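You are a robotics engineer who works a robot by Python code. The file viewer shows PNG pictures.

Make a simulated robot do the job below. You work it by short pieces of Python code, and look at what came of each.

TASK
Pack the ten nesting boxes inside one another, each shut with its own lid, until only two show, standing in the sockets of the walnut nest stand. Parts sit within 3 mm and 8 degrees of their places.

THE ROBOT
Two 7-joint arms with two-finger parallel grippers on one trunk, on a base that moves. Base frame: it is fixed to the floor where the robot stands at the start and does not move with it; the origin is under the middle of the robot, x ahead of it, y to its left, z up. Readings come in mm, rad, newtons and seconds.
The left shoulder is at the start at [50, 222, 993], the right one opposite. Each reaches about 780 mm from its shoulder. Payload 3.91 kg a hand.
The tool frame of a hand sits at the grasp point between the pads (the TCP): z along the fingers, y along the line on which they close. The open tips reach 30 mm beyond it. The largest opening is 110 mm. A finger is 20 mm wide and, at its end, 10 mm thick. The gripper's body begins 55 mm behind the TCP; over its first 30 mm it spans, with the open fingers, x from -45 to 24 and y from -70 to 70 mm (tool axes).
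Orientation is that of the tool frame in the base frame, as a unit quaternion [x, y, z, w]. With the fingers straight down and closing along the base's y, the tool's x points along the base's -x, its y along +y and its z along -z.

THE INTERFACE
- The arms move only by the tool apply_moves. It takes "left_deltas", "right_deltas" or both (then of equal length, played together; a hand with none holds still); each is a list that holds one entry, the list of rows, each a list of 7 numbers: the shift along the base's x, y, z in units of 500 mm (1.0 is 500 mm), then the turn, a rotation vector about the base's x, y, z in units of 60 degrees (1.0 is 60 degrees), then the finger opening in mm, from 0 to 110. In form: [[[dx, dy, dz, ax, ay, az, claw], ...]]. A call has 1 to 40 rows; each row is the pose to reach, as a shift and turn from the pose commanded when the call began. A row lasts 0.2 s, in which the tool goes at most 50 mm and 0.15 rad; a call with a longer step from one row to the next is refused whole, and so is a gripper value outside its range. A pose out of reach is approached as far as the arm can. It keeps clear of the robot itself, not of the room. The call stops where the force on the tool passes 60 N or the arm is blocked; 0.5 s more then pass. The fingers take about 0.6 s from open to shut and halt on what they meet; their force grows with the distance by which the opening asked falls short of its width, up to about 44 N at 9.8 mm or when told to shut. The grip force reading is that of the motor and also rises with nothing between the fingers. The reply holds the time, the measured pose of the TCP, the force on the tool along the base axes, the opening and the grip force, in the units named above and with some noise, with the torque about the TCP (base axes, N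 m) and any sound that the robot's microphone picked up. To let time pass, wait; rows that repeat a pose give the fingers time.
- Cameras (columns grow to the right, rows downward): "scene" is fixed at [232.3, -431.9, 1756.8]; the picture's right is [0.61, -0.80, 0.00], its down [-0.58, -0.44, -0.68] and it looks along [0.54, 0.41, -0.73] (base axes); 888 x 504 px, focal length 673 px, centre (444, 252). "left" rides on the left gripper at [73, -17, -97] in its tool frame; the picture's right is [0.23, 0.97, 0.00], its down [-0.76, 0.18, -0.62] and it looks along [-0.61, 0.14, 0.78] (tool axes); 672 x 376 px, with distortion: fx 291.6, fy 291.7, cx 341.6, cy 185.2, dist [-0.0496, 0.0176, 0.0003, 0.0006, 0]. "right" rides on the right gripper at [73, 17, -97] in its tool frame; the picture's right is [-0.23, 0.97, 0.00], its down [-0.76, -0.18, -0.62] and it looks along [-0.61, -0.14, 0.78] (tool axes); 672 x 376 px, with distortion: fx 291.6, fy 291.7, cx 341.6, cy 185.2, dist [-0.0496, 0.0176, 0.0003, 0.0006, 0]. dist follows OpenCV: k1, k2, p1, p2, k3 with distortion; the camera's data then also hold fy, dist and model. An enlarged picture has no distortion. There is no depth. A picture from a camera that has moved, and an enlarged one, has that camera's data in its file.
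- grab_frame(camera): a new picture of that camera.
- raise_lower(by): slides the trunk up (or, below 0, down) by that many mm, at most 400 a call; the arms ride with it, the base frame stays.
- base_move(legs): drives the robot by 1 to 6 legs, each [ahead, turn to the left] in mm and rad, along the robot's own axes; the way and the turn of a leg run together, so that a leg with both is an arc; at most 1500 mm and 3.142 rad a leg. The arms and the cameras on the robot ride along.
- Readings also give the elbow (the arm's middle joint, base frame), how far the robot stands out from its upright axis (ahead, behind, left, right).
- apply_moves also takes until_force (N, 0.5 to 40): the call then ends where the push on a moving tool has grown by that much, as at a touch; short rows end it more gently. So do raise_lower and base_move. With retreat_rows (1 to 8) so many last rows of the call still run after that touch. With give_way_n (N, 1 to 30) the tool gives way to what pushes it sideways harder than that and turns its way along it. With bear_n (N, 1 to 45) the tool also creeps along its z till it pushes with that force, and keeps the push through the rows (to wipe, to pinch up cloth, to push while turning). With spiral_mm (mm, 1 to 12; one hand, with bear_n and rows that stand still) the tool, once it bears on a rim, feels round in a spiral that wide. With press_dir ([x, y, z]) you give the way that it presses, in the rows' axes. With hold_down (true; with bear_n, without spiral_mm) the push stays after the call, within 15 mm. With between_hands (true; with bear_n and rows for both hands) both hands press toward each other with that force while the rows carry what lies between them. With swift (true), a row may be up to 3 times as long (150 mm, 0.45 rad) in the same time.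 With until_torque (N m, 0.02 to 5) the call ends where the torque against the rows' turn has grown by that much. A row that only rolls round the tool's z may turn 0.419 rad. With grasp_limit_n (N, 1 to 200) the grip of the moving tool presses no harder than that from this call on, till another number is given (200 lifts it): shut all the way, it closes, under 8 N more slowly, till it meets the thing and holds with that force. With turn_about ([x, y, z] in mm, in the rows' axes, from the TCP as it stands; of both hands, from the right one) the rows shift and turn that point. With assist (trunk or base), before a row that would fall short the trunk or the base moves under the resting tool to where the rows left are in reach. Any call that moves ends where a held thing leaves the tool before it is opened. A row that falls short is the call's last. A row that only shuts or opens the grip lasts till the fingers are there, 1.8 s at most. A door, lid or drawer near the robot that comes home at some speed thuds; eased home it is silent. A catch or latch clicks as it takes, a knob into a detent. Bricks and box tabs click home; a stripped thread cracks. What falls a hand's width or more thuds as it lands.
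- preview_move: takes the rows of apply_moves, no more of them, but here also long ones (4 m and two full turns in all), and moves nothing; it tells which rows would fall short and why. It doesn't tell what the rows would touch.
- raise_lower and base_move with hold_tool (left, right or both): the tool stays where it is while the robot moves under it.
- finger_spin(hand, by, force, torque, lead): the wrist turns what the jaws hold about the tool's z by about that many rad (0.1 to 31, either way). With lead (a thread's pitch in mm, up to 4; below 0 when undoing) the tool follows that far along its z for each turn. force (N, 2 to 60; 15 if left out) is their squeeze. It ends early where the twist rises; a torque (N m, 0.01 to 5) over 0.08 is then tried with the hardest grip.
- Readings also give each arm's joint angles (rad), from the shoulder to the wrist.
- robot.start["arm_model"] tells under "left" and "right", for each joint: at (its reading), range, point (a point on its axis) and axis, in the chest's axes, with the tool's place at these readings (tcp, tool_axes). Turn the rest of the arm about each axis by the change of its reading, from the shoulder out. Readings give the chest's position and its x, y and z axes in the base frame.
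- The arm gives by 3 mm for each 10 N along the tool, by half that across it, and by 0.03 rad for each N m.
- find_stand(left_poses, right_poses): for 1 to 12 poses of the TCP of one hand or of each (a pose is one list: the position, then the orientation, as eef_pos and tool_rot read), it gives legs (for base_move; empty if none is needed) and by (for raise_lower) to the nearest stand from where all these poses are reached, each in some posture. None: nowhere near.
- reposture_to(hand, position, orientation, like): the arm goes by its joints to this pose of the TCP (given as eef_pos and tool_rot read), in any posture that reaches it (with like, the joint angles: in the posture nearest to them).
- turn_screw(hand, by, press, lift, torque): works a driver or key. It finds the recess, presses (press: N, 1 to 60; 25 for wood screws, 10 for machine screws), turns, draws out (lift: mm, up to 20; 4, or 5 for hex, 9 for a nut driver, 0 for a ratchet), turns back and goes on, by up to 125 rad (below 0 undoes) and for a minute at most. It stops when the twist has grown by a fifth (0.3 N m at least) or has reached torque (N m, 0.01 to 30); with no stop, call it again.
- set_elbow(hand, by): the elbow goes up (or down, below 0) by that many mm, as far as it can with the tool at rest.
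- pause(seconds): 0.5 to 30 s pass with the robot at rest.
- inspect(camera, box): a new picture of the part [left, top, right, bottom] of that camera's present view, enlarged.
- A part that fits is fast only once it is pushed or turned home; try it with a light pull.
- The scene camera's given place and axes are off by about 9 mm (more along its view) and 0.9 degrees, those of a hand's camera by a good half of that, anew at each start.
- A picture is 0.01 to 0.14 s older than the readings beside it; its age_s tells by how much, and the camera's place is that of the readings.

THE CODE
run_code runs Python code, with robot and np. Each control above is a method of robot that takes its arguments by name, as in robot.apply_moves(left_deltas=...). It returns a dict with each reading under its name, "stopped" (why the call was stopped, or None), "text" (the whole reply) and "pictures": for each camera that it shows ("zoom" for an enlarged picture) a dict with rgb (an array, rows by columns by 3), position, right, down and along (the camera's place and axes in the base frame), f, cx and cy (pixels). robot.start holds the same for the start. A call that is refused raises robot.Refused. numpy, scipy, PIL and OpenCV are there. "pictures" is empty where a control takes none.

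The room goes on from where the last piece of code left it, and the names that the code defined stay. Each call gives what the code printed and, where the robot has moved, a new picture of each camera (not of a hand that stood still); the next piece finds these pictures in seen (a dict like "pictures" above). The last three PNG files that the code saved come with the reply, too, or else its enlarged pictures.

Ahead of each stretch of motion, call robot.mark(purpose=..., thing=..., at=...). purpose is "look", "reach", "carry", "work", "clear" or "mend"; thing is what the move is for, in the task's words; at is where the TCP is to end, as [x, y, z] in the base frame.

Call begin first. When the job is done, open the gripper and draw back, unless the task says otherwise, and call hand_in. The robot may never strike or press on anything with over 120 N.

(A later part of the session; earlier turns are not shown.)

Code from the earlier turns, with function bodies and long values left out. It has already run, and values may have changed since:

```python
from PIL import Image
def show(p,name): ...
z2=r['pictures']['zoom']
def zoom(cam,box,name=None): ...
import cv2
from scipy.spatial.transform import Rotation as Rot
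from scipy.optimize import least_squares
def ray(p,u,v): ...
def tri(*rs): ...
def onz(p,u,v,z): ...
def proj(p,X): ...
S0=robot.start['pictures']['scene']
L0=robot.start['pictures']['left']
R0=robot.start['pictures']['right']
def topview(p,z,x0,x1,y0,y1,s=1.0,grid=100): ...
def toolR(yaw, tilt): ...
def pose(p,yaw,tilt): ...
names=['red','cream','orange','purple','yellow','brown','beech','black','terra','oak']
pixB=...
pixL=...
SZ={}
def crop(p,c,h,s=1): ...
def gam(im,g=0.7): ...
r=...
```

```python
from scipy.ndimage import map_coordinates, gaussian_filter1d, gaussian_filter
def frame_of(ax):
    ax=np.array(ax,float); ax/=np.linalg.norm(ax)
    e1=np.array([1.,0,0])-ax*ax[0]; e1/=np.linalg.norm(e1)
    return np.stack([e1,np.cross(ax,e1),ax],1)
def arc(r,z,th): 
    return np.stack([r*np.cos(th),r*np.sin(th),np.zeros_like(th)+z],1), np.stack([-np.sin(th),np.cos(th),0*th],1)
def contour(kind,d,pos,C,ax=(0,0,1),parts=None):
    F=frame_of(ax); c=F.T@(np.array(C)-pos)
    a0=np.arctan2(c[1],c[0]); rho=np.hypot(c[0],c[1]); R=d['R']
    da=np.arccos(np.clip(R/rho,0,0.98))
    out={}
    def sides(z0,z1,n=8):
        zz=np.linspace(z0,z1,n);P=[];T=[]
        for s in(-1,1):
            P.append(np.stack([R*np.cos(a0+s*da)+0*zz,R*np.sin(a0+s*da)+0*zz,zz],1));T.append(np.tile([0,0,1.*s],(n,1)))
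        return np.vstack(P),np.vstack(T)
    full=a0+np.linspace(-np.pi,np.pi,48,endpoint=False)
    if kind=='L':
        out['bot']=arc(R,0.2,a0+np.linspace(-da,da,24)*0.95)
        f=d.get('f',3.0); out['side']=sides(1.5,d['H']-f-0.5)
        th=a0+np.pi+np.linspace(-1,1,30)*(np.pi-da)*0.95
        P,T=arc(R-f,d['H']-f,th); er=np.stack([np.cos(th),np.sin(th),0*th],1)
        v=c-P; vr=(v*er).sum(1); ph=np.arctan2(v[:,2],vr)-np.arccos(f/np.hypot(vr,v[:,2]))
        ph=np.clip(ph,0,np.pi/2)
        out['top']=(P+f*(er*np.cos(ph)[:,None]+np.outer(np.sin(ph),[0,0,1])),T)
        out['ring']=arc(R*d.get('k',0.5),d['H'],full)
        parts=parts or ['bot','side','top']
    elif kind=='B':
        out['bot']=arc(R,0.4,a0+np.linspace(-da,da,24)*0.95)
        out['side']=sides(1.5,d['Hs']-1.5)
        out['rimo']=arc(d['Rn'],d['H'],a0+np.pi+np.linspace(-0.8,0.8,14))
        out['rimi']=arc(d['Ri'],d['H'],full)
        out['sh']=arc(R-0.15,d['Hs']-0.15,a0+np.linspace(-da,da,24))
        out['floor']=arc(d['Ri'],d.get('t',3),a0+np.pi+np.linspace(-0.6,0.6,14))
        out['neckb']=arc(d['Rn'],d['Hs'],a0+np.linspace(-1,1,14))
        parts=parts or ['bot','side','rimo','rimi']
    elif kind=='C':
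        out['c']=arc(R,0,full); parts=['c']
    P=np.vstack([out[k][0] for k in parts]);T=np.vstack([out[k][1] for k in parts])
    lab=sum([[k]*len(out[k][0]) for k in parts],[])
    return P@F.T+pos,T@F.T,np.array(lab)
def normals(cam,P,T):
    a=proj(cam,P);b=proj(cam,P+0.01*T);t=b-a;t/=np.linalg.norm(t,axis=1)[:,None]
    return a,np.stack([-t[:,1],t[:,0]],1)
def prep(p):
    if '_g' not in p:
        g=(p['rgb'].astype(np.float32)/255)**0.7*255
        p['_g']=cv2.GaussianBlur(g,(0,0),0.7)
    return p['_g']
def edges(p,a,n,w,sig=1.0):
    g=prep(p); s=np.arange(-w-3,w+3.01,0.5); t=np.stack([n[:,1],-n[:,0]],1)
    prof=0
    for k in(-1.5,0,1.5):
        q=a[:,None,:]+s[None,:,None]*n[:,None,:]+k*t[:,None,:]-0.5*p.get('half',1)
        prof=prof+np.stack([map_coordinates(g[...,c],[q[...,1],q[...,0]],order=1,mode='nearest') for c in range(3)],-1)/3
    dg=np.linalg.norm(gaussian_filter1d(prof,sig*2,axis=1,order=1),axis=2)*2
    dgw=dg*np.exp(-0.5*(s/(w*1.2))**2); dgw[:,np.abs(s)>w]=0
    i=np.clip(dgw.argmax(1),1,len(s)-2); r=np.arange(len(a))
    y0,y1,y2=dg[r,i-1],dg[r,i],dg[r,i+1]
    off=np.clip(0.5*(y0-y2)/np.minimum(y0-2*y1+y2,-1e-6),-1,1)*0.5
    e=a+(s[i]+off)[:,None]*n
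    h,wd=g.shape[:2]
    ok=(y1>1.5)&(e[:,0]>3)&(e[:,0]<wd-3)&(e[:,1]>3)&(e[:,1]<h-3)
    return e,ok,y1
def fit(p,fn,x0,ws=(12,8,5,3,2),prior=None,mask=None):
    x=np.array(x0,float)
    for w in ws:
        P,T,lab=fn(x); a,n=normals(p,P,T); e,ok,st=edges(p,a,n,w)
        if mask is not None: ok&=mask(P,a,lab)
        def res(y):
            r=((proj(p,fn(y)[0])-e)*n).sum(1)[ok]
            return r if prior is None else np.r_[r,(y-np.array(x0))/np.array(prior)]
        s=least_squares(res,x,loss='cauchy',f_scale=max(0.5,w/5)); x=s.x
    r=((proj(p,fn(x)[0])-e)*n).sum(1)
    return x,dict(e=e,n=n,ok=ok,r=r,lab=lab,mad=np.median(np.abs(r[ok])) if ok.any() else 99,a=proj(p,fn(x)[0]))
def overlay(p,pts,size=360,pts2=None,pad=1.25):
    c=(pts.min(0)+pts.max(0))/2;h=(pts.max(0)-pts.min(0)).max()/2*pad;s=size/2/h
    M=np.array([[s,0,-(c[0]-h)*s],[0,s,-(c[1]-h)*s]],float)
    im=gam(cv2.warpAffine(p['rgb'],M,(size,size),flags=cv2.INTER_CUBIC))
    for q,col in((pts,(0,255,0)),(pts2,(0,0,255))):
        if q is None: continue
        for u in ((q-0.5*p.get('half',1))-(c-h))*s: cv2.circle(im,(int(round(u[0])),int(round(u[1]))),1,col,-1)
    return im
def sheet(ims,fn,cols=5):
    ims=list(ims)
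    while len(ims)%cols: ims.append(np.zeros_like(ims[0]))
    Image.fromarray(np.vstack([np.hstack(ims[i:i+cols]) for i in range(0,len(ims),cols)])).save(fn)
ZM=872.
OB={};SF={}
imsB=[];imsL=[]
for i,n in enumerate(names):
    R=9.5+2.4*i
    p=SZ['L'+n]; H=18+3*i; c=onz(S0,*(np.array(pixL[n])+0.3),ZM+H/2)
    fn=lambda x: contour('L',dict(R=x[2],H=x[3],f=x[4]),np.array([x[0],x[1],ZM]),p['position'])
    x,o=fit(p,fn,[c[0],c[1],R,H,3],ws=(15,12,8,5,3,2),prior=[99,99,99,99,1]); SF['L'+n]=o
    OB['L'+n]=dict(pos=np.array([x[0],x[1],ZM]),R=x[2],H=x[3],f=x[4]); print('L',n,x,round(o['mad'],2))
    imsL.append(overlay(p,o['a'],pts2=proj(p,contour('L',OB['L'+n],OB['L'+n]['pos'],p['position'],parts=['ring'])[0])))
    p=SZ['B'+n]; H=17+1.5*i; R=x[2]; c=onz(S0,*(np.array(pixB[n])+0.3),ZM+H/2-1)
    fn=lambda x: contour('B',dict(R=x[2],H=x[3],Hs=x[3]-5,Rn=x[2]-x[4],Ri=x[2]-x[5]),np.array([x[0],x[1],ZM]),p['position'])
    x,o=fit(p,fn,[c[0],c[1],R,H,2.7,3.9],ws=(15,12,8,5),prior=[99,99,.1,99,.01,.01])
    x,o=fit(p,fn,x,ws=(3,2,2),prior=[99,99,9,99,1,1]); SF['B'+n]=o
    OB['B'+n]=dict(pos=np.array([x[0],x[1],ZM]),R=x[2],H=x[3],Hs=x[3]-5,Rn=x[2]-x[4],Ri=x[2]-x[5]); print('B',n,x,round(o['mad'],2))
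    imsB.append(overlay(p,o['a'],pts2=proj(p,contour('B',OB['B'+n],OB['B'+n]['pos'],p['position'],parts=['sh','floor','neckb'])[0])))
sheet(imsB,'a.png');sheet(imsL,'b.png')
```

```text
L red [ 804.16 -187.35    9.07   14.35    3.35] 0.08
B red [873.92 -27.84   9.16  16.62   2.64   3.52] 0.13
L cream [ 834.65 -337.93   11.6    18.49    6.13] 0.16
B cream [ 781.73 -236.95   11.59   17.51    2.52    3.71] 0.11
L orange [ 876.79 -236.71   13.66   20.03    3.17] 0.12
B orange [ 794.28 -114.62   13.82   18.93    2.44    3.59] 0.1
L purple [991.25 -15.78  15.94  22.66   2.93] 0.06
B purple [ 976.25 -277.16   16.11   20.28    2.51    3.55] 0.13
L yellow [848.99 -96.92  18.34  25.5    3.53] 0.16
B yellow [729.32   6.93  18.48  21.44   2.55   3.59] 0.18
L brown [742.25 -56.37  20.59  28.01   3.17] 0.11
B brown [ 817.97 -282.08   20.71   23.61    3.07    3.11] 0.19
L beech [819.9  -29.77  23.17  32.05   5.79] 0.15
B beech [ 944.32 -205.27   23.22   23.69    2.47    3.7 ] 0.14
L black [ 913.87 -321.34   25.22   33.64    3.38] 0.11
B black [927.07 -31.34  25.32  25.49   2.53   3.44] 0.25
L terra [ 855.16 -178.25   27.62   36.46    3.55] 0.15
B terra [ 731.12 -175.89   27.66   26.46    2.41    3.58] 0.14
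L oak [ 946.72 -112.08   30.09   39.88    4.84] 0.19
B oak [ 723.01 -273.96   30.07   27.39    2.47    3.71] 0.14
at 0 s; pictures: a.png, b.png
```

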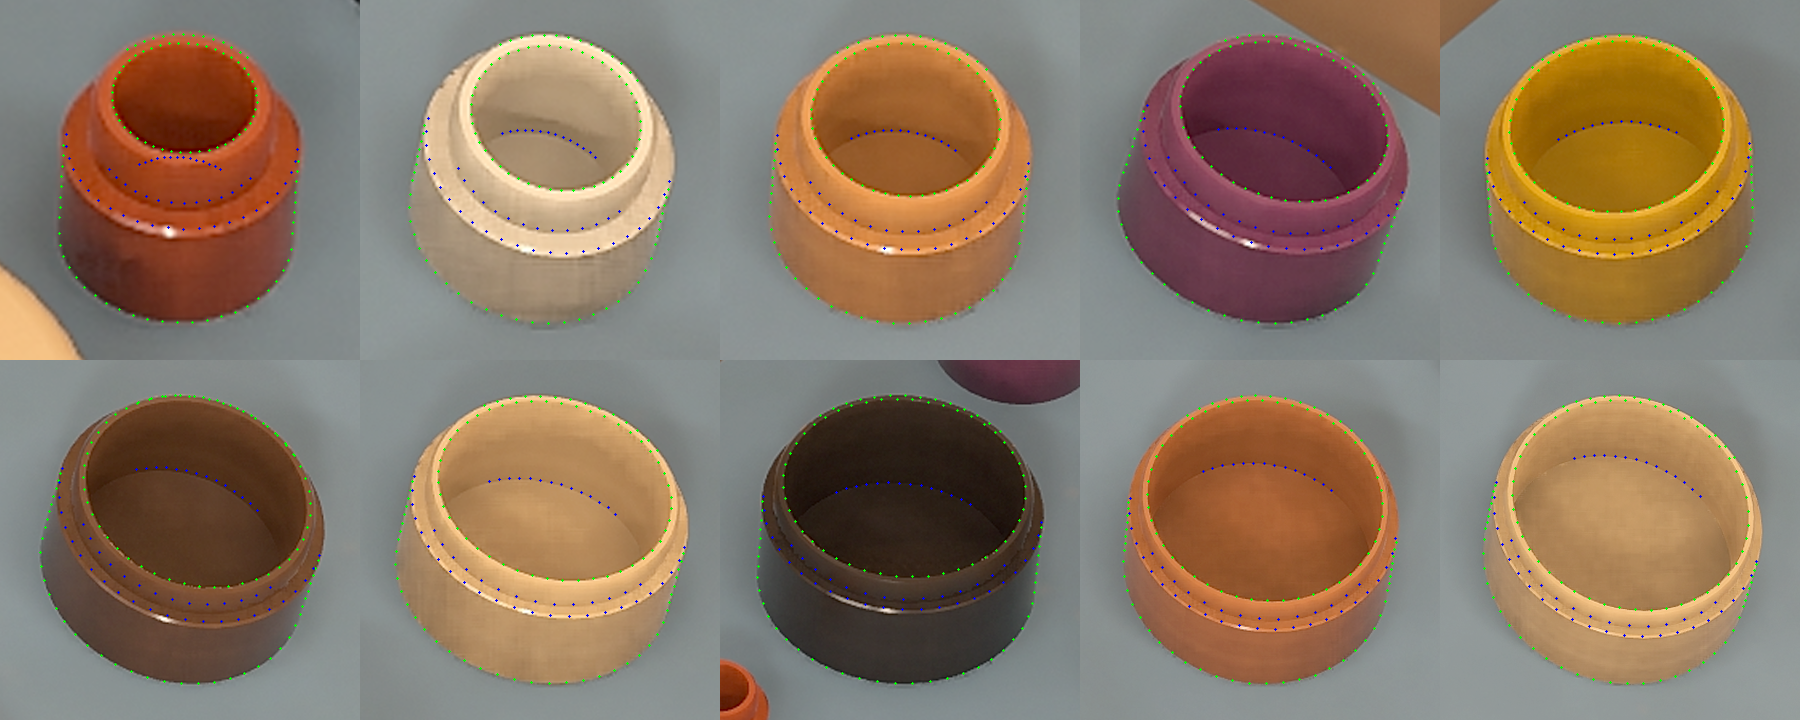

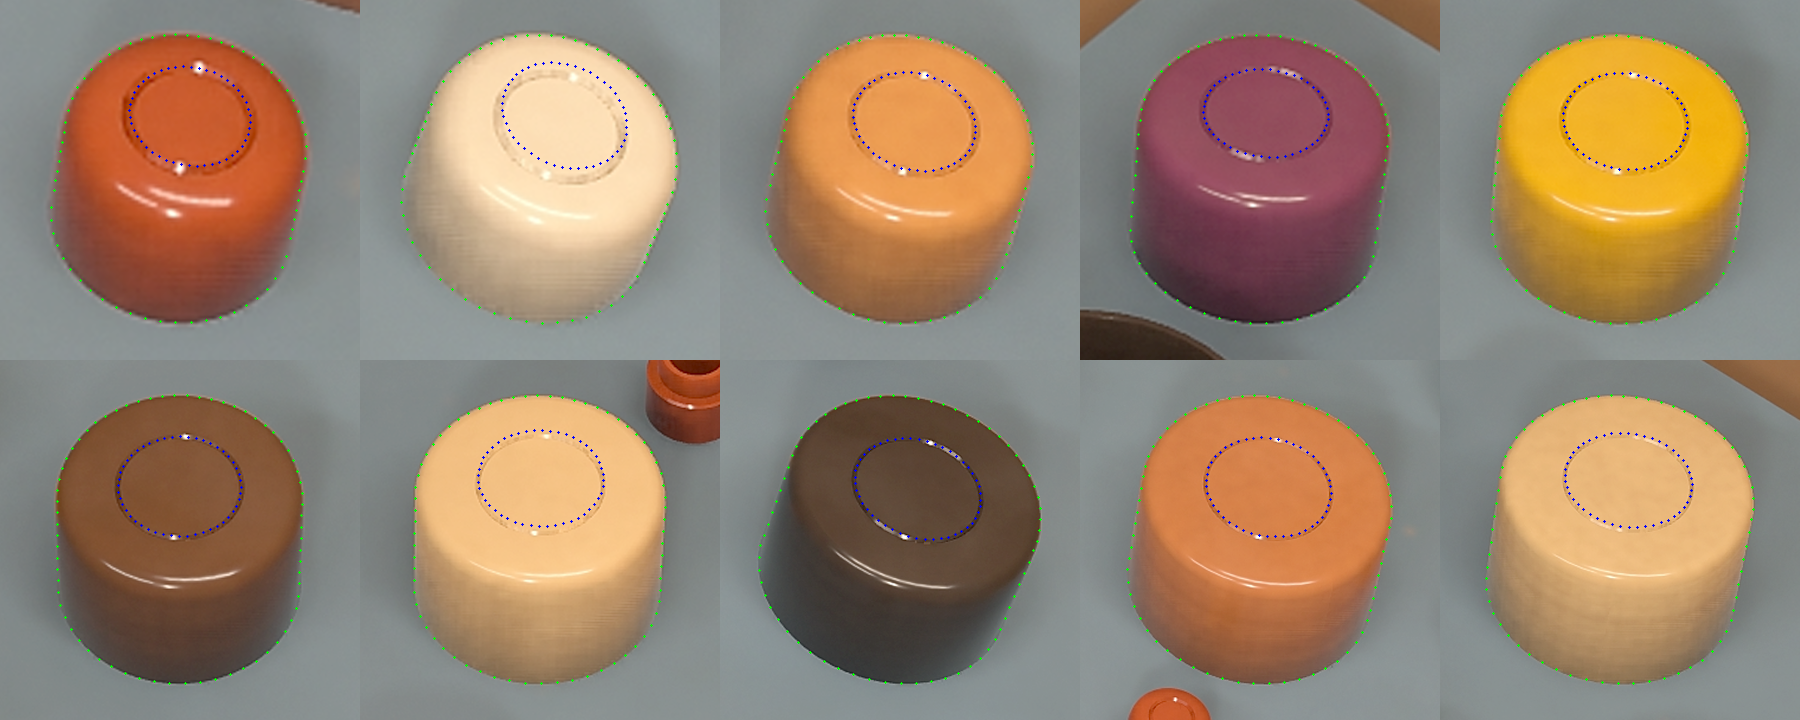

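```python
p=SZ['stand']; ims=[]
for nm,uv in (('SL',(330,172)),('SR',(546,250))):
    c=onz(z2,*uv,900)
    fn=lambda x: contour('C',dict(R=x[2]),np.array([x[0],x[1],900.]),p['position'])
    x,o=fit(p,fn,[c[0],c[1],32 if nm=='SL' else 30],ws=(6,4,3,2)); print(nm,x,o['mad']); ims.append(overlay(p,o['a'],600)); SF[nm]=o
    OB[nm]=dict(pos=np.array([x[0],x[1],900.]),R=x[2])
sheet(ims,'a.png',2)
print('right wall',onz(R0,0,70,0),onz(R0,120,178,0))
print('table edge L',onz(L0,502,71,860),onz(L0,250,55,860),onz(L0,10,45,860))
print('table edge R',onz(R0,660,91,860),onz(R0,400,180,860),onz(R0,10,312,860))
AM=robot.start['arm_model']
def fk(q,h='left'):
    m=AM[h]; R=np.eye(3); t=np.zeros(3); pts=[]
    for i in range(7):
        a=np.array(m['axis'][i]);a=a/np.linalg.norm(a);pt=np.array(m['point'][i])
        pts.append(R@pt+t)
        Ri=Rot.from_rotvec(a*(q[i]-m['at'][i])).as_matrix()
        t=t+R@(pt-Ri@pt); R=R@Ri
    return R@np.array(m['tcp'])+t, R@np.array(m['tool_axes']).T, pts
rng=np.array(AM['left']['range'])
def ik(P,Rm,q0,h='left',w=0.5):
    def res(q):
        p,R,_=fk(q,h); return np.r_[p-P,200*Rot.from_matrix(R@Rm.T).as_rotvec(),w*(q-q0)]
    s=least_squares(res,np.clip(q0,rng[:,0]+.03,rng[:,1]-.03),bounds=(rng[:,0]+.02,rng[:,1]-.02))
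    return s.x,np.linalg.norm(s.fun[:6])
for tgt in ([1020,-20,905],[1035,-20,905],[1050,-100,905],[1080,-250,905],[1100,-250,905],[1100,-300,905],[1000,200,905],[1030,150,905]):
    r=robot.find_stand(left_poses=[pose(tgt,10,0)])
    legs=r.get('legs') if r else None
    if legs:
        x=y=h=0
        for a,t in legs: x+=a*np.cos(h);y+=a*np.sin(h);h+=t
        print(tgt,round(x),round(y),round(np.degrees(h)),'n=',round(x*.984+y*.179),r['by'])
    else: print(tgt,r and r['text'])
```

```text
SL [864.16 320.3   30.5 ] 0.4458886903054772
SR [884.13 219.32  29.74] 0.3363897343717265
right wall [  237.95 -1635.87     0.  ] [  843.76 -1532.44     0.  ]
table edge L [428.2  395.23 860.  ] [486.77  58.54 860.  ] [ 543.11 -252.07  860.  ]
table edge R [438.97 208.5  860.  ] [ 507.85 -136.84  860.  ] [  706.87 -1147.69   860.  ]
[1020, -20, 905] legs: None
by: None
[1035, -20, 905] legs: None
by: None
[1050, -100, 905] legs: None
by: None
[1080, -250, 905] legs: None
by: None
[1100, -250, 905] legs: None
by: None
[1100, -300, 905] legs: None
by: None
[1000, 200, 905] 601 749 -90 n= 725 100.0
[1030, 150, 905] legs: None
by: None
at 0 s; pictures: scene, a.png
```

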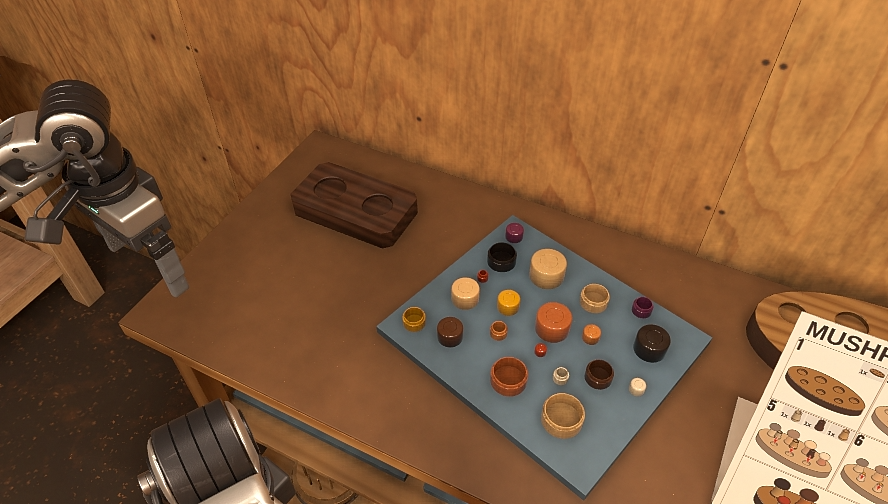

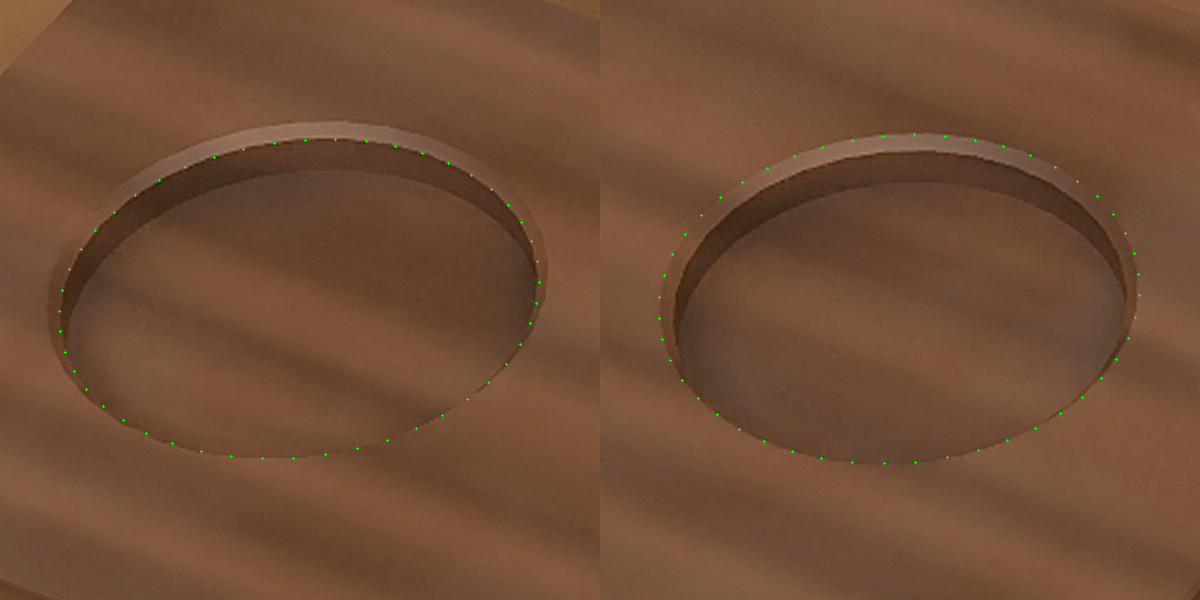

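```python
def legs2(legs):
    x=y=h=0
    for a,t in legs: x+=a*np.cos(h);y+=a*np.sin(h);h+=t
    return round(x),round(y),round(np.degrees(h)),'n=',round(x*.984+y*.179)
keys=['Lpurple','Bpurple','Lblack','Lcream','Boak','Byellow','Lbrown','Bterra']
for tilt in (0,10,20):
  for ts in (0,20):
    ps=[pose(OB[k]['pos']+[-10,-5,40],0,tilt) for k in keys]+[pose(OB[k]['pos']+[-5,-5,60],20,ts) for k in('SL','SR')]
    r=robot.find_stand(left_poses=ps); print(tilt,ts,r['legs'] and legs2(r['legs']),r['by'])
nv=np.array([.984,.179]);tv=np.array([-.179,.984])
q_start=np.array(robot.start['left_joint angles'])
def evalstand(n,t,hd,by,yaw=0,tilt=0):
    b=n*nv+t*tv; Rb=Rot.from_euler('z',hd,degrees=True).as_matrix(); ch=np.array([b[0],b[1],993+by])
    print('base',b,'shoulder',ch+Rb@[50,222,0])
    for k in keys+['SL','SR']:
        P=OB[k]['pos']+([-10,-5,40] if k[0]!='S' else [-5,-5,60])
        Rm=toolR(yaw,tilt).as_matrix()
        q,e=ik(Rb.T@(P-ch),Rb.T@Rm,np.array([2.0,0.9,-2.0,1.0,-0.8,1.6,-2.0]))
        W=P-190*Rm[:,2]
        print(k.ljust(8),q,round(e,1),'d',round(np.linalg.norm(W-ch-Rb@[50,222,0])),'elbow',ch+Rb@fk(q)[2][3])
evalstand(218,-250,-50,130)
```

```text
0 0 None None
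0 20 (225, -75, -90, 'n=', 208) 100.0
10 0 (225, 0, -90, 'n=', 221) 100.0
10 20 (225, -150, -60, 'n=', 195) 100.0
20 0 (225, -75, -60, 'n=', 208) 200.0
20 20 (225, -150, -60, 'n=', 195) 100.0
base [ 259.26 -206.98] shoulder [ 461.46 -102.58 1123.  ]
Lpurple  [ 1.97  1.54 -2.07  1.05 -1.51  1.49 -2.76] 0.0 d 527 elbow [ 707.1    66.98 1124.46]
Bpurple  [ 1.85  0.95 -2.21  0.98 -1.2   1.33 -2.34] 0.0 d 536 elbow [ 757.05  -92.75 1162.98]
Lblack   [ 1.91  0.95 -2.21  1.26 -1.27  1.3  -2.06] 0.0 d 496 elbow [ 755.3   -89.35 1173.5 ]
Lcream   [ 1.96  1.   -2.19  1.6  -1.36  1.29 -1.76] 0.0 d 436 elbow [ 753.22  -73.98 1178.95]
Boak     [ 1.99  1.28 -2.12  2.17 -1.56  1.39 -1.41] 0.0 d 308 elbow [ 738.55    3.78 1154.57]
Byellow  [ 1.68  2.38 -1.69  2.29 -1.66  1.59 -2.35] 0.0 d 279 elbow [ 502.05  192.01 1097.93]
Lbrown   [ 1.77  2.16 -1.77  2.3  -1.67  1.62 -2.11] 0.0 d 275 elbow [ 566.63  174.82 1090.42]
Bterra   [ 1.92  1.72 -1.98  2.31 -1.65  1.56 -1.66] 0.0 d 272 elbow [ 676.08  104.24 1107.04]
SL       [ 1.29  2.22 -1.54  1.23 -1.57  1.35 -2.98] 80.2 d 578 elbow [ 550.5   178.61 1168.52]
SR       [ 1.42  2.12 -1.46  1.28 -1.57  1.53 -2.98] 35.7 d 525 elbow [ 576.02  172.   1146.56]
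at 0 s; pictures: scene
```

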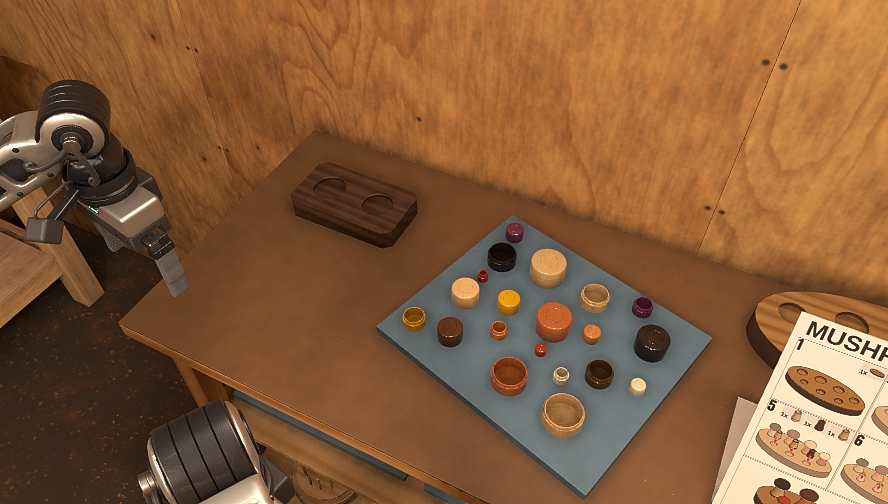

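```python
SCALE=1.0
def setsizes(sc):
    for i,n in enumerate(names):
        R=(9.1+2.31*i)*sc
        OB['L'+n].update(R=R,H=(14.3+2.76*i)*sc,f=3.2,k=0.52)
        H=(16.5+1.22*i)*sc
        OB['B'+n].update(R=R,H=H,Hs=H-5.1,Rn=R-2.5,Ri=R-3.58,t=3.0)
setsizes(1.0)
print({k:v for k,v in r.items() if k!='pictures'})
chain1=['red','orange','yellow','beech','terra'];chain2=['cream','purple','brown','black','oak']
def clear(k,yaw,present,gap=6,th=14):
    c=OB[k]['pos'][:2];R=OB[k]['R'];y=np.array([-np.sin(np.radians(yaw)),np.cos(np.radians(yaw))]);x=np.array([y[1],-y[0]])
    m=999
    for j in present:
        if j==k: continue
        d=OB[j]['pos'][:2]-c; a=abs(d@x);b=abs(d@y)
        m=min(m,np.hypot(max(a-10,0),max(b-(R+gap+th),0))-OB[j]['R'])
    return m
present=[k for k in OB if k[0] in 'LB']
for n in chain1+chain2:
    for k in('L'+n,'B'+n):
        print(k.ljust(8),[round(clear(k,y,present)) for y in(-10,0,10,20,30,45)]); present.remove(k)
def zoom_on(camname,full,P,minw=112):
    uv=proj(full,P); lo=uv.min(0);hi=uv.max(0);c=(lo+hi)/2
    H,W=full['rgb'].shape[:2]
    w=max(minw,(hi-lo)[0]*1.25,(hi-lo)[1]*1.25*W/H);h=w*H/W
    w=min(w,W);h=min(h,H)
    c=np.clip(c,[w/2,h/2],[W-w/2,H-h/2])
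    return zoom(camname,[int(c[0]-w/2),int(c[1]-h/2),int(c[0]+w/2),int(c[1]+h/2)])
def bbox3(k):
    o=OB[k];th=np.linspace(0,6.28,16)
    return np.vstack([arc(o['R'],0,th)[0],arc(o['R'],o.get('H',0),th)[0]])+o['pos']
V0={k:zoom_on('left',L0,bbox3(k)+[-18,-18,0]) for k in ['Boak','Bterra','Bcream','Bbrown','Lcream','Lblack','Lred','Bred','SL','SR']}
print([v['f'] for v in V0.values()])
sheet([v['rgb'] for v in V0.values()],'a.png',3)
```

```text
{'stopped': None, 'text': 'legs: [[0.0, -0.588], [270.4, 0.0], [0.0, -0.459]]\nby: 100.0', 'legs': [[0.0, -0.588], [270.4, 0.0], [0.0, -0.459]], 'by': 100.0}
Lred     [11, 13, 14, 13, 11, 5]
Bred     [18, 18, 16, 13, 9, 2]
Lorange  [2, 0, 0, 1, 0, 0]
Borange  [22, 26, 24, 23, 23, 23]
Lyellow  [14, 12, 11, 12, 11, 11]
Byellow  [5, 4, 6, 5, 5, 9]
Lbeech   [41, 47, 50, 51, 50, 43]
Bbeech   [19, 20, 19, 19, 19, 19]
Lterra   [41, 42, 45, 50, 57, 59]
Bterra   [21, 21, 20, 20, 19, 20]
Lcream   [6, 5, 6, 6, 5, 6]
Bcream   [14, 9, 6, 4, 5, 5]
Lpurple  [25, 29, 31, 30, 28, 21]
Bpurple  [22, 28, 34, 38, 41, 40]
Lbrown   [143, 147, 147, 147, 140, 131]
Bbrown   [55, 55, 52, 47, 40, 31]
Lblack   [137, 136, 136, 136, 130, 124]
Bblack   [9, 7, 8, 7, 7, 12]
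Loak     [205, 211, 219, 227, 235, 233]
Boak     [999, 999, 999, 999, 999, 999]
[1647.6, 1640.6, 1646.4, 1647.6, 1647.6, 1647.6, 1640.6, 1675.1, 1721.0, 1714.2]
at 0 s; pictures: none, as the robot has not moved
```

```python
robot.mark(purpose='reach',thing='smallest (red) lid of the nesting boxes',at=[795,-192,908])
r=robot.raise_lower(by=140); print(r['stopped'],r['left_eef_pos'])
r=robot.base_move(legs=[[160,-0.873],[178,0]]); print(r['text'])
last=r
```

```text
None [433.8, 169.2, 1307.1]
time_s: 5.8
left_eef_pos: [670.7, -415.1, 1306.9]
left_tool_rot: [0.413, 0.911, 0.002, -0.002]
left_force: [0.4, -0.4, 0.3]
left_ft_torque: [0.03, 0.01, -0.02]
left_opening: 110.1
left_grasp_force: 0.0
left_joint angles: [2.534, 0.353, -2.007, 1.005, -0.78, 2.012, -2.51]
left_elbow: [631.0, -156.5, 1360.3]
right_eef_pos: [313.4, -535.6, 1264.4]
right_tool_rot: [0.412, 0.911, 0.001, -0.002]
right_force: [0.4, -0.4, -0.5]
right_ft_torque: [0.06, 0.04, 0.02]
right_opening: 110.1
right_grasp_force: 0.1
right_joint angles: [2.515, 0.754, -1.59, 1.754, -0.719, 2.011, -1.944]
right_elbow: [67.1, -609.4, 1320.0]
trunk travel left (down, up): [-374.0, 108.0]
robot x, y, heading: [254.6, -197.6, -0.85]
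stands out: [485.0, 293.0, 381.0, 473.0]
chest position: [256.4, -200.1, 1133.2]
chest axes: [[0.6595, -0.7517, -0.0028], [0.7517, 0.6595, 0.0001], [0.0018, -0.0022, 1.0]]
at 6 s; pictures: scene, right, left
```

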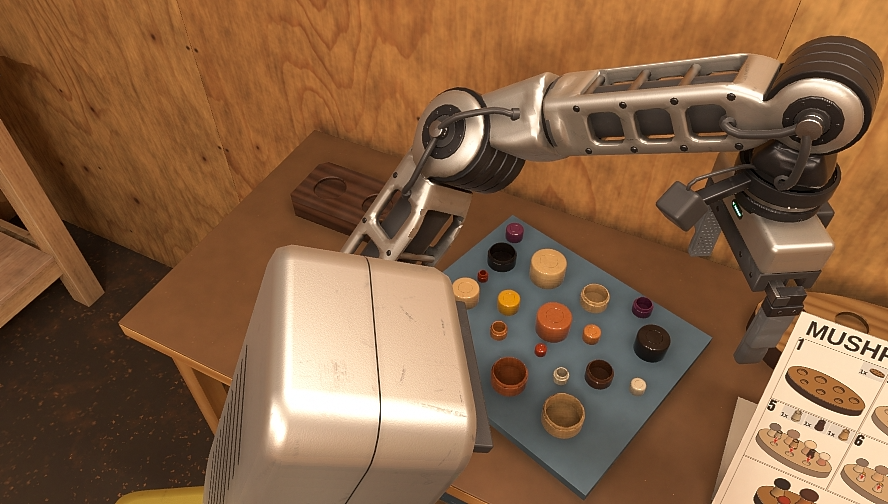

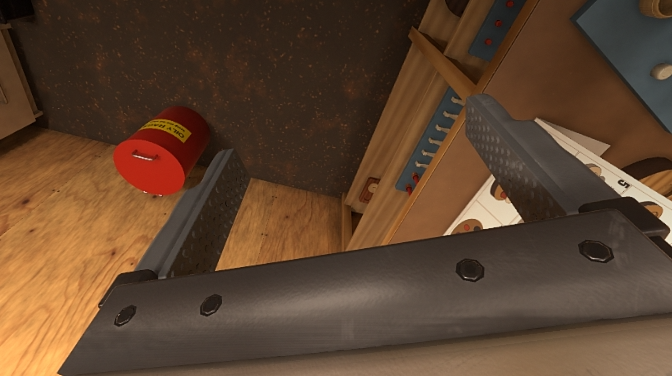

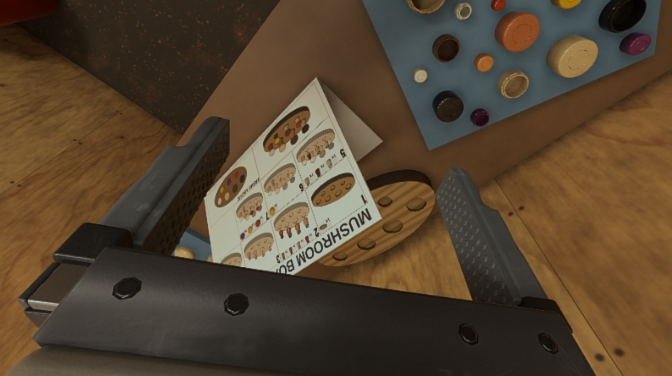

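```python
def camR(p):
    M=np.stack([p['right'],p['down'],p['along']],1).astype(float);U,_,Vt=np.linalg.svd(M);return U@Vt
def withpose(p,R,t):
    q=dict(p);q['position']=t;q['right'],q['down'],q['along']=R.T
    if 'rgb' in p: q['_g']=prep(p)
    return q
CAL=dict(left=np.zeros(6),scene=np.zeros(6),right=np.zeros(6))
def vpose(v,cal=None,dn=None):
    cal=CAL[v['cam']] if cal is None else cal; dn=v['dn'] if dn is None else dn
    R=v['R']@Rot.from_rotvec(cal[3:]/1000).as_matrix(); t=v['t']+v['R']@cal[:3]
    if v['cam']!='scene':
        D=Rot.from_rotvec(dn[3:]/1000).as_matrix(); R=D@R; t=v['tcp']+D@(t-v['tcp'])+dn[:3]
    return R,t
def newview(cam,full,rd):
    v=dict(cam=cam,full=full,R=camR(full),t=np.array(full['position'],float),dn=np.zeros(6),z={},obs={})
    if cam!='scene': v['tcp']=np.array(rd[cam+'_eef_pos']); v['q']=np.array(rd[cam+'_tool_rot'])
    return v
def kind(k): return 'C' if k[0]=='S' else k[0]
def mid(k): return np.array([0,0,OB[k].get('H',0)/2])
def coarse(p,P,T,rad,step=2):
    a,n=normals(p,P,T); g=cv2.GaussianBlur(prep(p),(0,0),1.5)
    gx=cv2.Sobel(g,cv2.CV_32F,1,0)/8;gy=cv2.Sobel(g,cv2.CV_32F,0,1)/8
    H,W=g.shape[:2]; s=np.arange(-rad,rad+1,step); sh=np.stack(np.meshgrid(s,s),-1).reshape(-1,2)
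    q=np.round(a[None]+sh[:,None]-0.5).astype(int); ins=(q[...,0]>=0)&(q[...,0]<W)&(q[...,1]>=0)&(q[...,1]<H)
    u=np.clip(q[...,0],0,W-1);v=np.clip(q[...,1],0,H-1)
    dn=np.linalg.norm(gx[v,u]*n[None,:,0,None]+gy[v,u]*n[None,:,1,None],axis=2)
    dt=np.linalg.norm(gx[v,u]*n[None,:,1,None]-gy[v,u]*n[None,:,0,None],axis=2)
    sc=(np.clip(dn-dt,0,8)*ins).sum(1)
    return sh[sc.argmax()]
def fitobj(v,k,rad_mm=3,parts=None,pos0=None,mask=None,d=None):
    p=withpose(v['z'][k],*vpose(v)); o=d or OB[k]; pos=(o['pos'] if pos0 is None else pos0).copy(); C=p['position']
    dep=(pos+mid(k)-C)@p['along']; ppm=p['f']/dep
    fn=lambda x: contour(kind(k),o,x,C,parts=parts)
    if rad_mm>0:
        sh=coarse(p,*fn(pos)[:2],int(rad_mm*ppm)); pos=pos+(sh[0]*p['right']+sh[1]*p['down'])/ppm
    x,f=fit(p,fn,pos,ws=(6,4,3,2,2),prior=[30,30,30],mask=mask)
    f['inl']=np.mean(f['ok']&(np.abs(f['r'])<max(0.8,0.15*ppm))); f['x']=x; f['ppm']=ppm
    f['c']=camR(p).T@(x+mid(k)-C); f['p']=p
    return f
def process(v,rad_mm=3,fn=None,thr=0.6,keys=None,size=260,cols=5):
    ims=[]
    for k in (keys or v['z']):
        if k[0]=='S': continue
        f=fitobj(v,k,rad_mm); v['obs'].pop(k,None)
        if f['inl']>thr: v['obs'][k]=dict(c=f['c'],ppm=f['ppm'],inl=f['inl'],id=OB[k].get('id',k))
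        print(k.ljust(8),f['x'],f['x']-OB[k]['pos'],'inl %.2f mad %.2f'%(f['inl'],f['mad']))
        ims.append(overlay(f['p'],f['a'],size))
    if fn and ims: sheet(ims,fn,cols)
vs=newview('scene',S0,None); vs['z']={k:SZ[k] for k in SZ if k!='stand'}
process(vs,1)
v0=newview('left',L0,robot.start); v0['z']=V0; process(v0,30,'a.png')
v1=newview('left',seen['left'],last)
for k in ['Bcream','Bbrown','Lcream','Lblack','Bpurple','Lorange','Lterra','Bbeech','Loak','Lpurple']:
    v1['z'][k]=zoom_on('left',v1['full'],bbox3(k)+[-10,-10,0])
process(v1,30,'b.png')
VIEWS=[vs,v0,v1]
```

```text
Bred     [870.37 -30.06 876.88] [-3.55 -2.22  4.88] inl 0.91 mad 0.17
Bcream   [ 777.22 -238.55  879.01] [-4.51 -1.6   7.01] inl 0.92 mad 0.20
Borange  [ 790.49 -116.75  877.93] [-3.79 -2.12  5.93] inl 0.96 mad 0.11
Bpurple  [ 971.5  -278.15  877.69] [-4.75 -0.99  5.69] inl 0.93 mad 0.12
Byellow  [726.06   4.08 877.73] [-3.26 -2.84  5.73] inl 0.92 mad 0.18
Bbrown   [ 815.49 -282.72  875.84] [-2.48 -0.64  3.84] inl 0.95 mad 0.10
Bbeech   [ 938.7  -207.05  878.81] [-5.61 -1.78  6.81] inl 0.90 mad 0.22
Bblack   [922.88 -33.75 877.55] [-4.19 -2.41  5.55] inl 0.80 mad 0.20
Bterra   [ 729.06 -176.94  875.79] [-2.06 -1.05  3.79] inl 0.94 mad 0.19
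Boak     [ 721.15 -274.55  875.22] [-1.86 -0.58  3.22] inl 1.00 mad 0.26
Lred     [ 806.43 -186.37  868.51] [ 2.27  0.98 -3.49] inl 1.00 mad 0.08
Lcream   [ 833.73 -338.08  873.03] [-0.92 -0.15  1.03] inl 0.81 mad 0.19
Lorange  [ 876.72 -236.72  872.25] [-0.07 -0.01  0.25] inl 0.93 mad 0.15
Lpurple  [991.7  -15.51 871.65] [ 0.45  0.27 -0.35] inl 0.94 mad 0.10
Lyellow  [849.52 -96.62 871.23] [ 0.54  0.3  -0.77] inl 0.89 mad 0.16
Lbrown   [743.73 -55.26 869.45] [ 1.48  1.12 -2.55] inl 0.94 mad 0.11
Lbeech   [818.94 -30.41 873.15] [-0.96 -0.64  1.15] inl 0.86 mad 0.17
Lblack   [ 915.32 -321.11  870.15] [ 1.44  0.23 -1.85] inl 0.91 mad 0.12
Lterra   [ 855.1  -178.27  872.03] [-0.06 -0.02  0.03] inl 0.93 mad 0.13
Loak     [ 944.92 -112.88  874.04] [-1.8  -0.81  2.04] inl 0.93 mad 0.23
Boak     [ 705.54 -280.75  865.39] [-17.47  -6.79  -6.61] inl 0.54 mad 0.71
Bterra   [ 717.25 -186.83  863.77] [-13.87 -10.94  -8.23] inl 0.74 mad 0.32
Bcream   [ 766.55 -247.97  862.9 ] [-15.18 -11.02  -9.1 ] inl 0.80 mad 0.28
Bbrown   [ 802.51 -293.35  862.01] [-15.47 -11.28  -9.99] inl 0.54 mad 0.67
Lcream   [ 818.37 -348.6   860.61] [-16.28 -10.68 -11.39] inl 0.90 mad 0.13
Lblack   [ 901.98 -337.13  857.05] [-11.89 -15.79 -14.95] inl 0.91 mad 0.36
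Lred     [ 792.82 -201.14  859.78] [-11.33 -13.79 -12.22] inl 1.00 mad 0.09
Bred     [857.2  -40.14 867.16] [-16.73 -12.3   -4.84] inl 0.66 mad 0.20
Bcream   [ 771.36 -252.18  875.32] [-10.37 -15.23   3.32] inl 0.88 mad 0.17
Bbrown   [ 807.24 -297.26  874.81] [-10.74 -15.18   2.81] inl 0.86 mad 0.32
Lcream   [ 825.24 -352.83  869.78] [ -9.41 -14.91  -2.22] inl 0.86 mad 0.23
Lblack   [ 904.88 -336.93  869.83] [ -8.99 -15.59  -2.17] inl 0.87 mad 0.18
Bpurple  [ 964.23 -293.71  874.96] [-12.02 -16.55   2.96] inl 0.88 mad 0.24
Lorange  [ 867.86 -251.69  871.72] [ -8.93 -14.99  -0.28] inl 0.87 mad 0.19
Lterra   [ 846.11 -193.34  872.93] [ -9.05 -15.09   0.93] inl 0.84 mad 0.24
Bbeech   [ 931.86 -222.36  877.27] [-12.45 -17.09   5.27] inl 0.90 mad 0.25
Loak     [ 936.57 -128.84  875.75] [-10.16 -16.77   3.75] inl 0.79 mad 0.19
Lpurple  [982.31 -32.35 875.81] [ -8.94 -16.58   3.81] inl 0.90 mad 0.10
at 6 s; pictures: a.png, b.png
```

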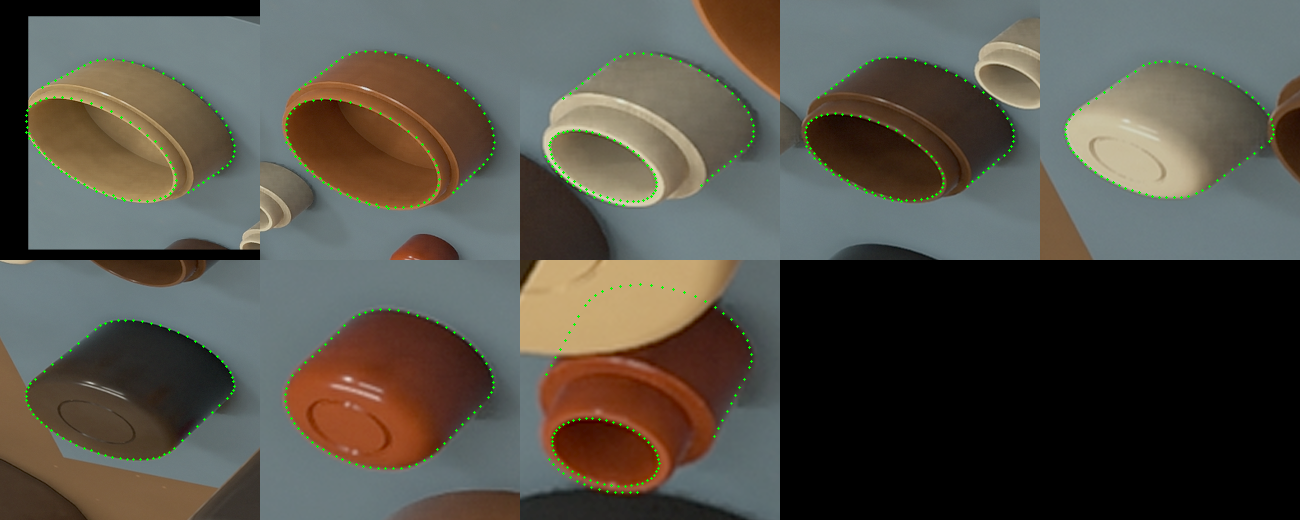

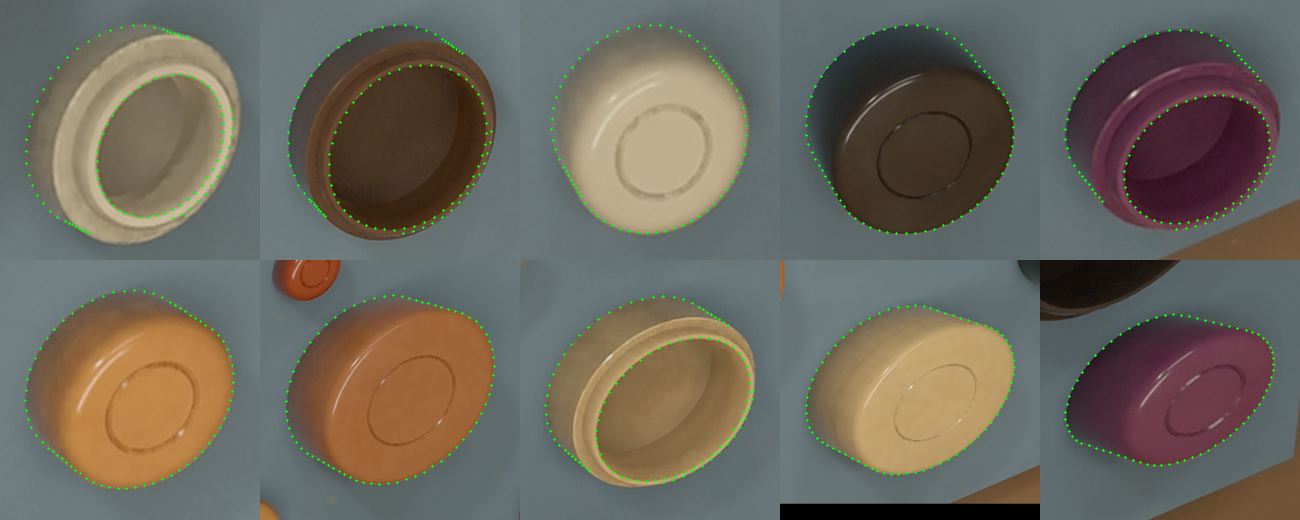

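```python
for n in names:
    o=OB['B'+n]; o['R']+=0.06; o['Rn']+=0.1; o['Ri']+=0.08
MAP={k:OB[k]['pos'][:2].copy() for k in OB if k[0] in 'LB'}
def BA(verbose=True):
    global ZM,SCALE
    ids=sorted({o['id'] for v in VIEWS for o in v['obs'].values()}); ix={k:i for i,k in enumerate(ids)}
    hv=[v for v in VIEWS if v['cam']!='scene' and v['obs']]; allv=[VIEWS[0]]+hv
    x0=np.r_[CAL['left'],CAL['scene'],ZM,0,np.concatenate([MAP[k] for k in ids]),np.concatenate([v['dn'] for v in hv])]
    no=14+2*len(ids)
    D=[(np.array([ix[o['id']] for o in v['obs'].values()]),np.array([o['c'] for o in v['obs'].values()]),np.array([mid(k)[2] for k in v['obs']]),np.array([o['ppm'] for o in v['obs'].values()])) for v in allv]
    def res(x,det=False):
        out=[];xy=x[14:no].reshape(-1,2);dd=[]
        for j,v in enumerate(allv):
            R,t=vpose(v,x[6:12] if j==0 else x[:6],np.zeros(6) if j==0 else x[no+6*(j-1):no+6*j])
            i,c,h,ppm=D[j]; P=np.c_[xy[i],x[12]+h]; m=(P-t)@R
            rg=np.linalg.norm(c,axis=1);u=c/rg[:,None];al=(m*u).sum(1);lat=m-u*al[:,None]
            sg=np.hypot(0.08,0.4/ppm)
            out+= [(lat/sg[:,None]).ravel(),(al/rg-1-x[13]/100)/0.006]
            dd.append(np.linalg.norm(lat,axis=1))
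        if det: return dd
        return np.r_[np.concatenate(out),x[:3]/4,x[3:6]/8,x[6:9]/10,x[9:12]/16,(x[no:].reshape(-1,6)/[.4,.4,.4,1.5,1.5,1.5]).ravel()]
    s=least_squares(res,x0,loss='soft_l1',f_scale=2.5);x=s.x
    sd=np.sqrt(np.diag(np.linalg.inv(s.jac.T@s.jac)))
    CAL['left']=x[:6].copy();CAL['scene']=x[6:12].copy();ZM=x[12];SCALE=1+x[13]/100
    for k in ids: MAP[k]=x[14+2*ix[k]:16+2*ix[k]].copy()
    for k in OB:
        i=OB[k].get('id',k)
        if i in MAP and not OB[k].get('gone'): OB[k]['pos']=np.r_[MAP[i],ZM]
    for j,v in enumerate(hv): v['dn']=x[no+6*j:no+6*j+6].copy()
    print('left',x[:6],'sd',sd[:6],'ZM %.2f +- %.2f scale %.4f'%(ZM,sd[12],SCALE),'xy sd',sd[14:16])
    if verbose:
        print('scene',x[6:12])
        for v,d in list(zip(allv,res(x,True)))[-(99 if verbose is True else verbose):]: print(v['dn'],'res',d)
BA()
print(OB['Lred']['pos'])
# commanded pose tracking
cmdP=np.array(last['left_eef_pos']); cmdR=Rot.from_quat(last['left_tool_rot']); cmdG=110.
def plan(way,R1=None,g1=None,step=40,astep=0.13,nmin=2,gdone=1.0,corner=20):
    pts=[cmdP]+[np.array(w,float) for w in way]
    R1=cmdR if R1 is None else R1; g1=cmdG if g1 is None else g1
    path=[pts[0]]
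    for i in range(1,len(pts)-1):
        a,b,c=pts[i-1],pts[i],pts[i+1]; la=np.linalg.norm(b-a);lc=np.linalg.norm(c-b)
        p0=b-(b-a)/la*min(corner,la/2);p2=b+(c-b)/lc*min(corner,lc/2)
        path+=[(1-t)**2*p0+2*t*(1-t)*b+t*t*p2 for t in np.linspace(0,1,8)]
    path=np.array(path+[pts[-1]]); s=np.r_[0,np.cumsum(np.linalg.norm(np.diff(path,axis=0),axis=1)+1e-9)]
    rv=(R1*cmdR.inv()).as_rotvec()
    n=int(max(nmin,np.ceil(1.5*s[-1]/step),np.ceil(1.5*np.linalg.norm(rv)/astep)))
    rows=[]
    for i in range(1,n+1):
        t=i/n; e=t*t*(3-2*t)
        p=np.array([np.interp(e*s[-1],s,path[:,j]) for j in range(3)])
        rows.append([float(a) for a in np.r_[(p-cmdP)/500,e*rv/(np.pi/3),g1]])
    return rows
tg=OB['Lred']['pos']
rows=plan([[760,-250,1110]],toolR(0,0),30)
print(len(rows),robot.preview_move(left_deltas=[rows])['text'])
rows=plan([[760,-250,1110],tg+[0,0,80],tg+[0,0,36]],toolR(10,0),30)
print(len(rows),robot.preview_move(left_deltas=[rows])['text'])
```

```text
left [  0.49  -2.53  -1.49  -1.92 -13.51  -8.42] sd [3.41 3.7  3.81 2.33 3.38 3.9 ] ZM 869.91 +- 4.65 scale 1.0010 xy sd [5.73 4.95]
scene [  3.49   8.56 -11.54  -8.77   4.72   8.32]
[0. 0. 0. 0. 0. 0.] res [0.04 0.09 0.   0.07 0.   0.04 0.06 0.   0.06 0.   0.17 0.05 0.04 0.01 0.   0.   0.   0.06 0.01 0.03]
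[ 0.01 -0.04 -0.06 -1.8  -0.37 -0.13] res [0.08 0.26 0.12 0.04 0.34 0.1 ]
[ 0.    0.06  0.05  0.91 -0.8   0.09] res [0.06 0.04 0.12 0.06 0.08 0.04 0.   0.06 0.03 0.02]
[ 789.42 -207.16  869.91]
11 every row is in reach
19 every row is in reach
at 6 s; pictures: scene
```

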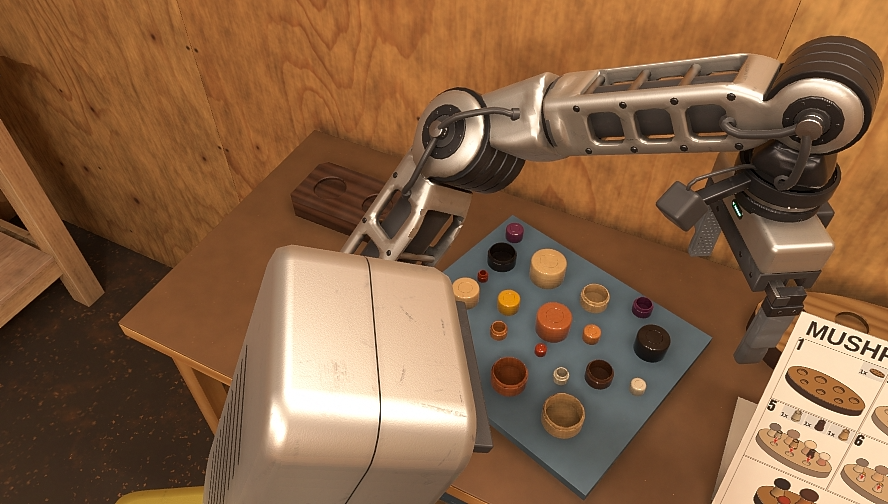

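```python
FZ={'110a':zoom('left',[160,100,272,163]),'110b':zoom('left',[410,150,522,213])}
LOG=[]
def go(way,R1=None,g1=None,extra=0,quiet=False,kw={},**k):
    global cmdP,cmdR,cmdG,last
    rows=plan(way,R1,g1,**k); rows+= [rows[-1]]*extra
    r=robot.apply_moves(left_deltas=[rows],**kw); last=r
    if r['stopped'] is None and not kw.get('bear_n'):
        cmdP=np.array(way[-1],float); cmdR=cmdR if R1 is None else R1
    else:
        cmdP=np.array(r['left_eef_pos']); cmdR=Rot.from_quat(r['left_tool_rot']) if R1 is not None else cmdR
    cmdG=rows[-1][6]; LOG.append((cmdP.copy(),cmdR,{a:b for a,b in r.items() if a!='pictures'}))
    rep(r); return r
STD={'time_s','trunk travel left (down, up)','robot x, y, heading','stands out','chest position','chest axes'}
def rep(r):
    e=(Rot.from_quat(r['left_tool_rot'])*cmdR.inv()).as_rotvec()*1000
    print('t',r['time_s'],'pos',r['left_eef_pos'],'err',np.array(r['left_eef_pos'])-cmdP,'rot',e.round(0),'F',r['left_force'],'open',r['left_opening'],'gf',r['left_grasp_force'],'stop',r['stopped'])
    for l in r['text'].split('\n'):
        k=l.split(':')[0]
        if k not in STD and k not in robot.start: print('   >>',l)
def joints(): print('q',last['left_joint angles'],'elbow',last['left_elbow'],'chest',last['chest position'])
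robot.mark(purpose='reach',thing='smallest (red) lid of the nesting boxes',at=[789,-207,905])
r=go([[755,-265,1070]],toolR(-20,0),60); joints(); print(list(r['pictures']))
sheet([FZ['110a']['rgb'],FZ['110b']['rgb']],'a.png',2)
```

```text
t 8.3 pos [750.1, -261.2, 1068.6] err [-4.9  3.8 -1.4] rot [-2.  0.  3.] F [0.7, 0.1, 0.2] open 60.1 gf 0.1 stop None
   >> left joints allow a turn about the tool's z of: [1.047, -5.061]
q [2.473, 1.185, -2.21, 1.932, -1.208, 1.665, -1.977] elbow [713.6, 24.0, 1224.8] chest [255.0, -197.5, 1132.5]
[]
at 8 s; pictures: scene, left, a.png
```

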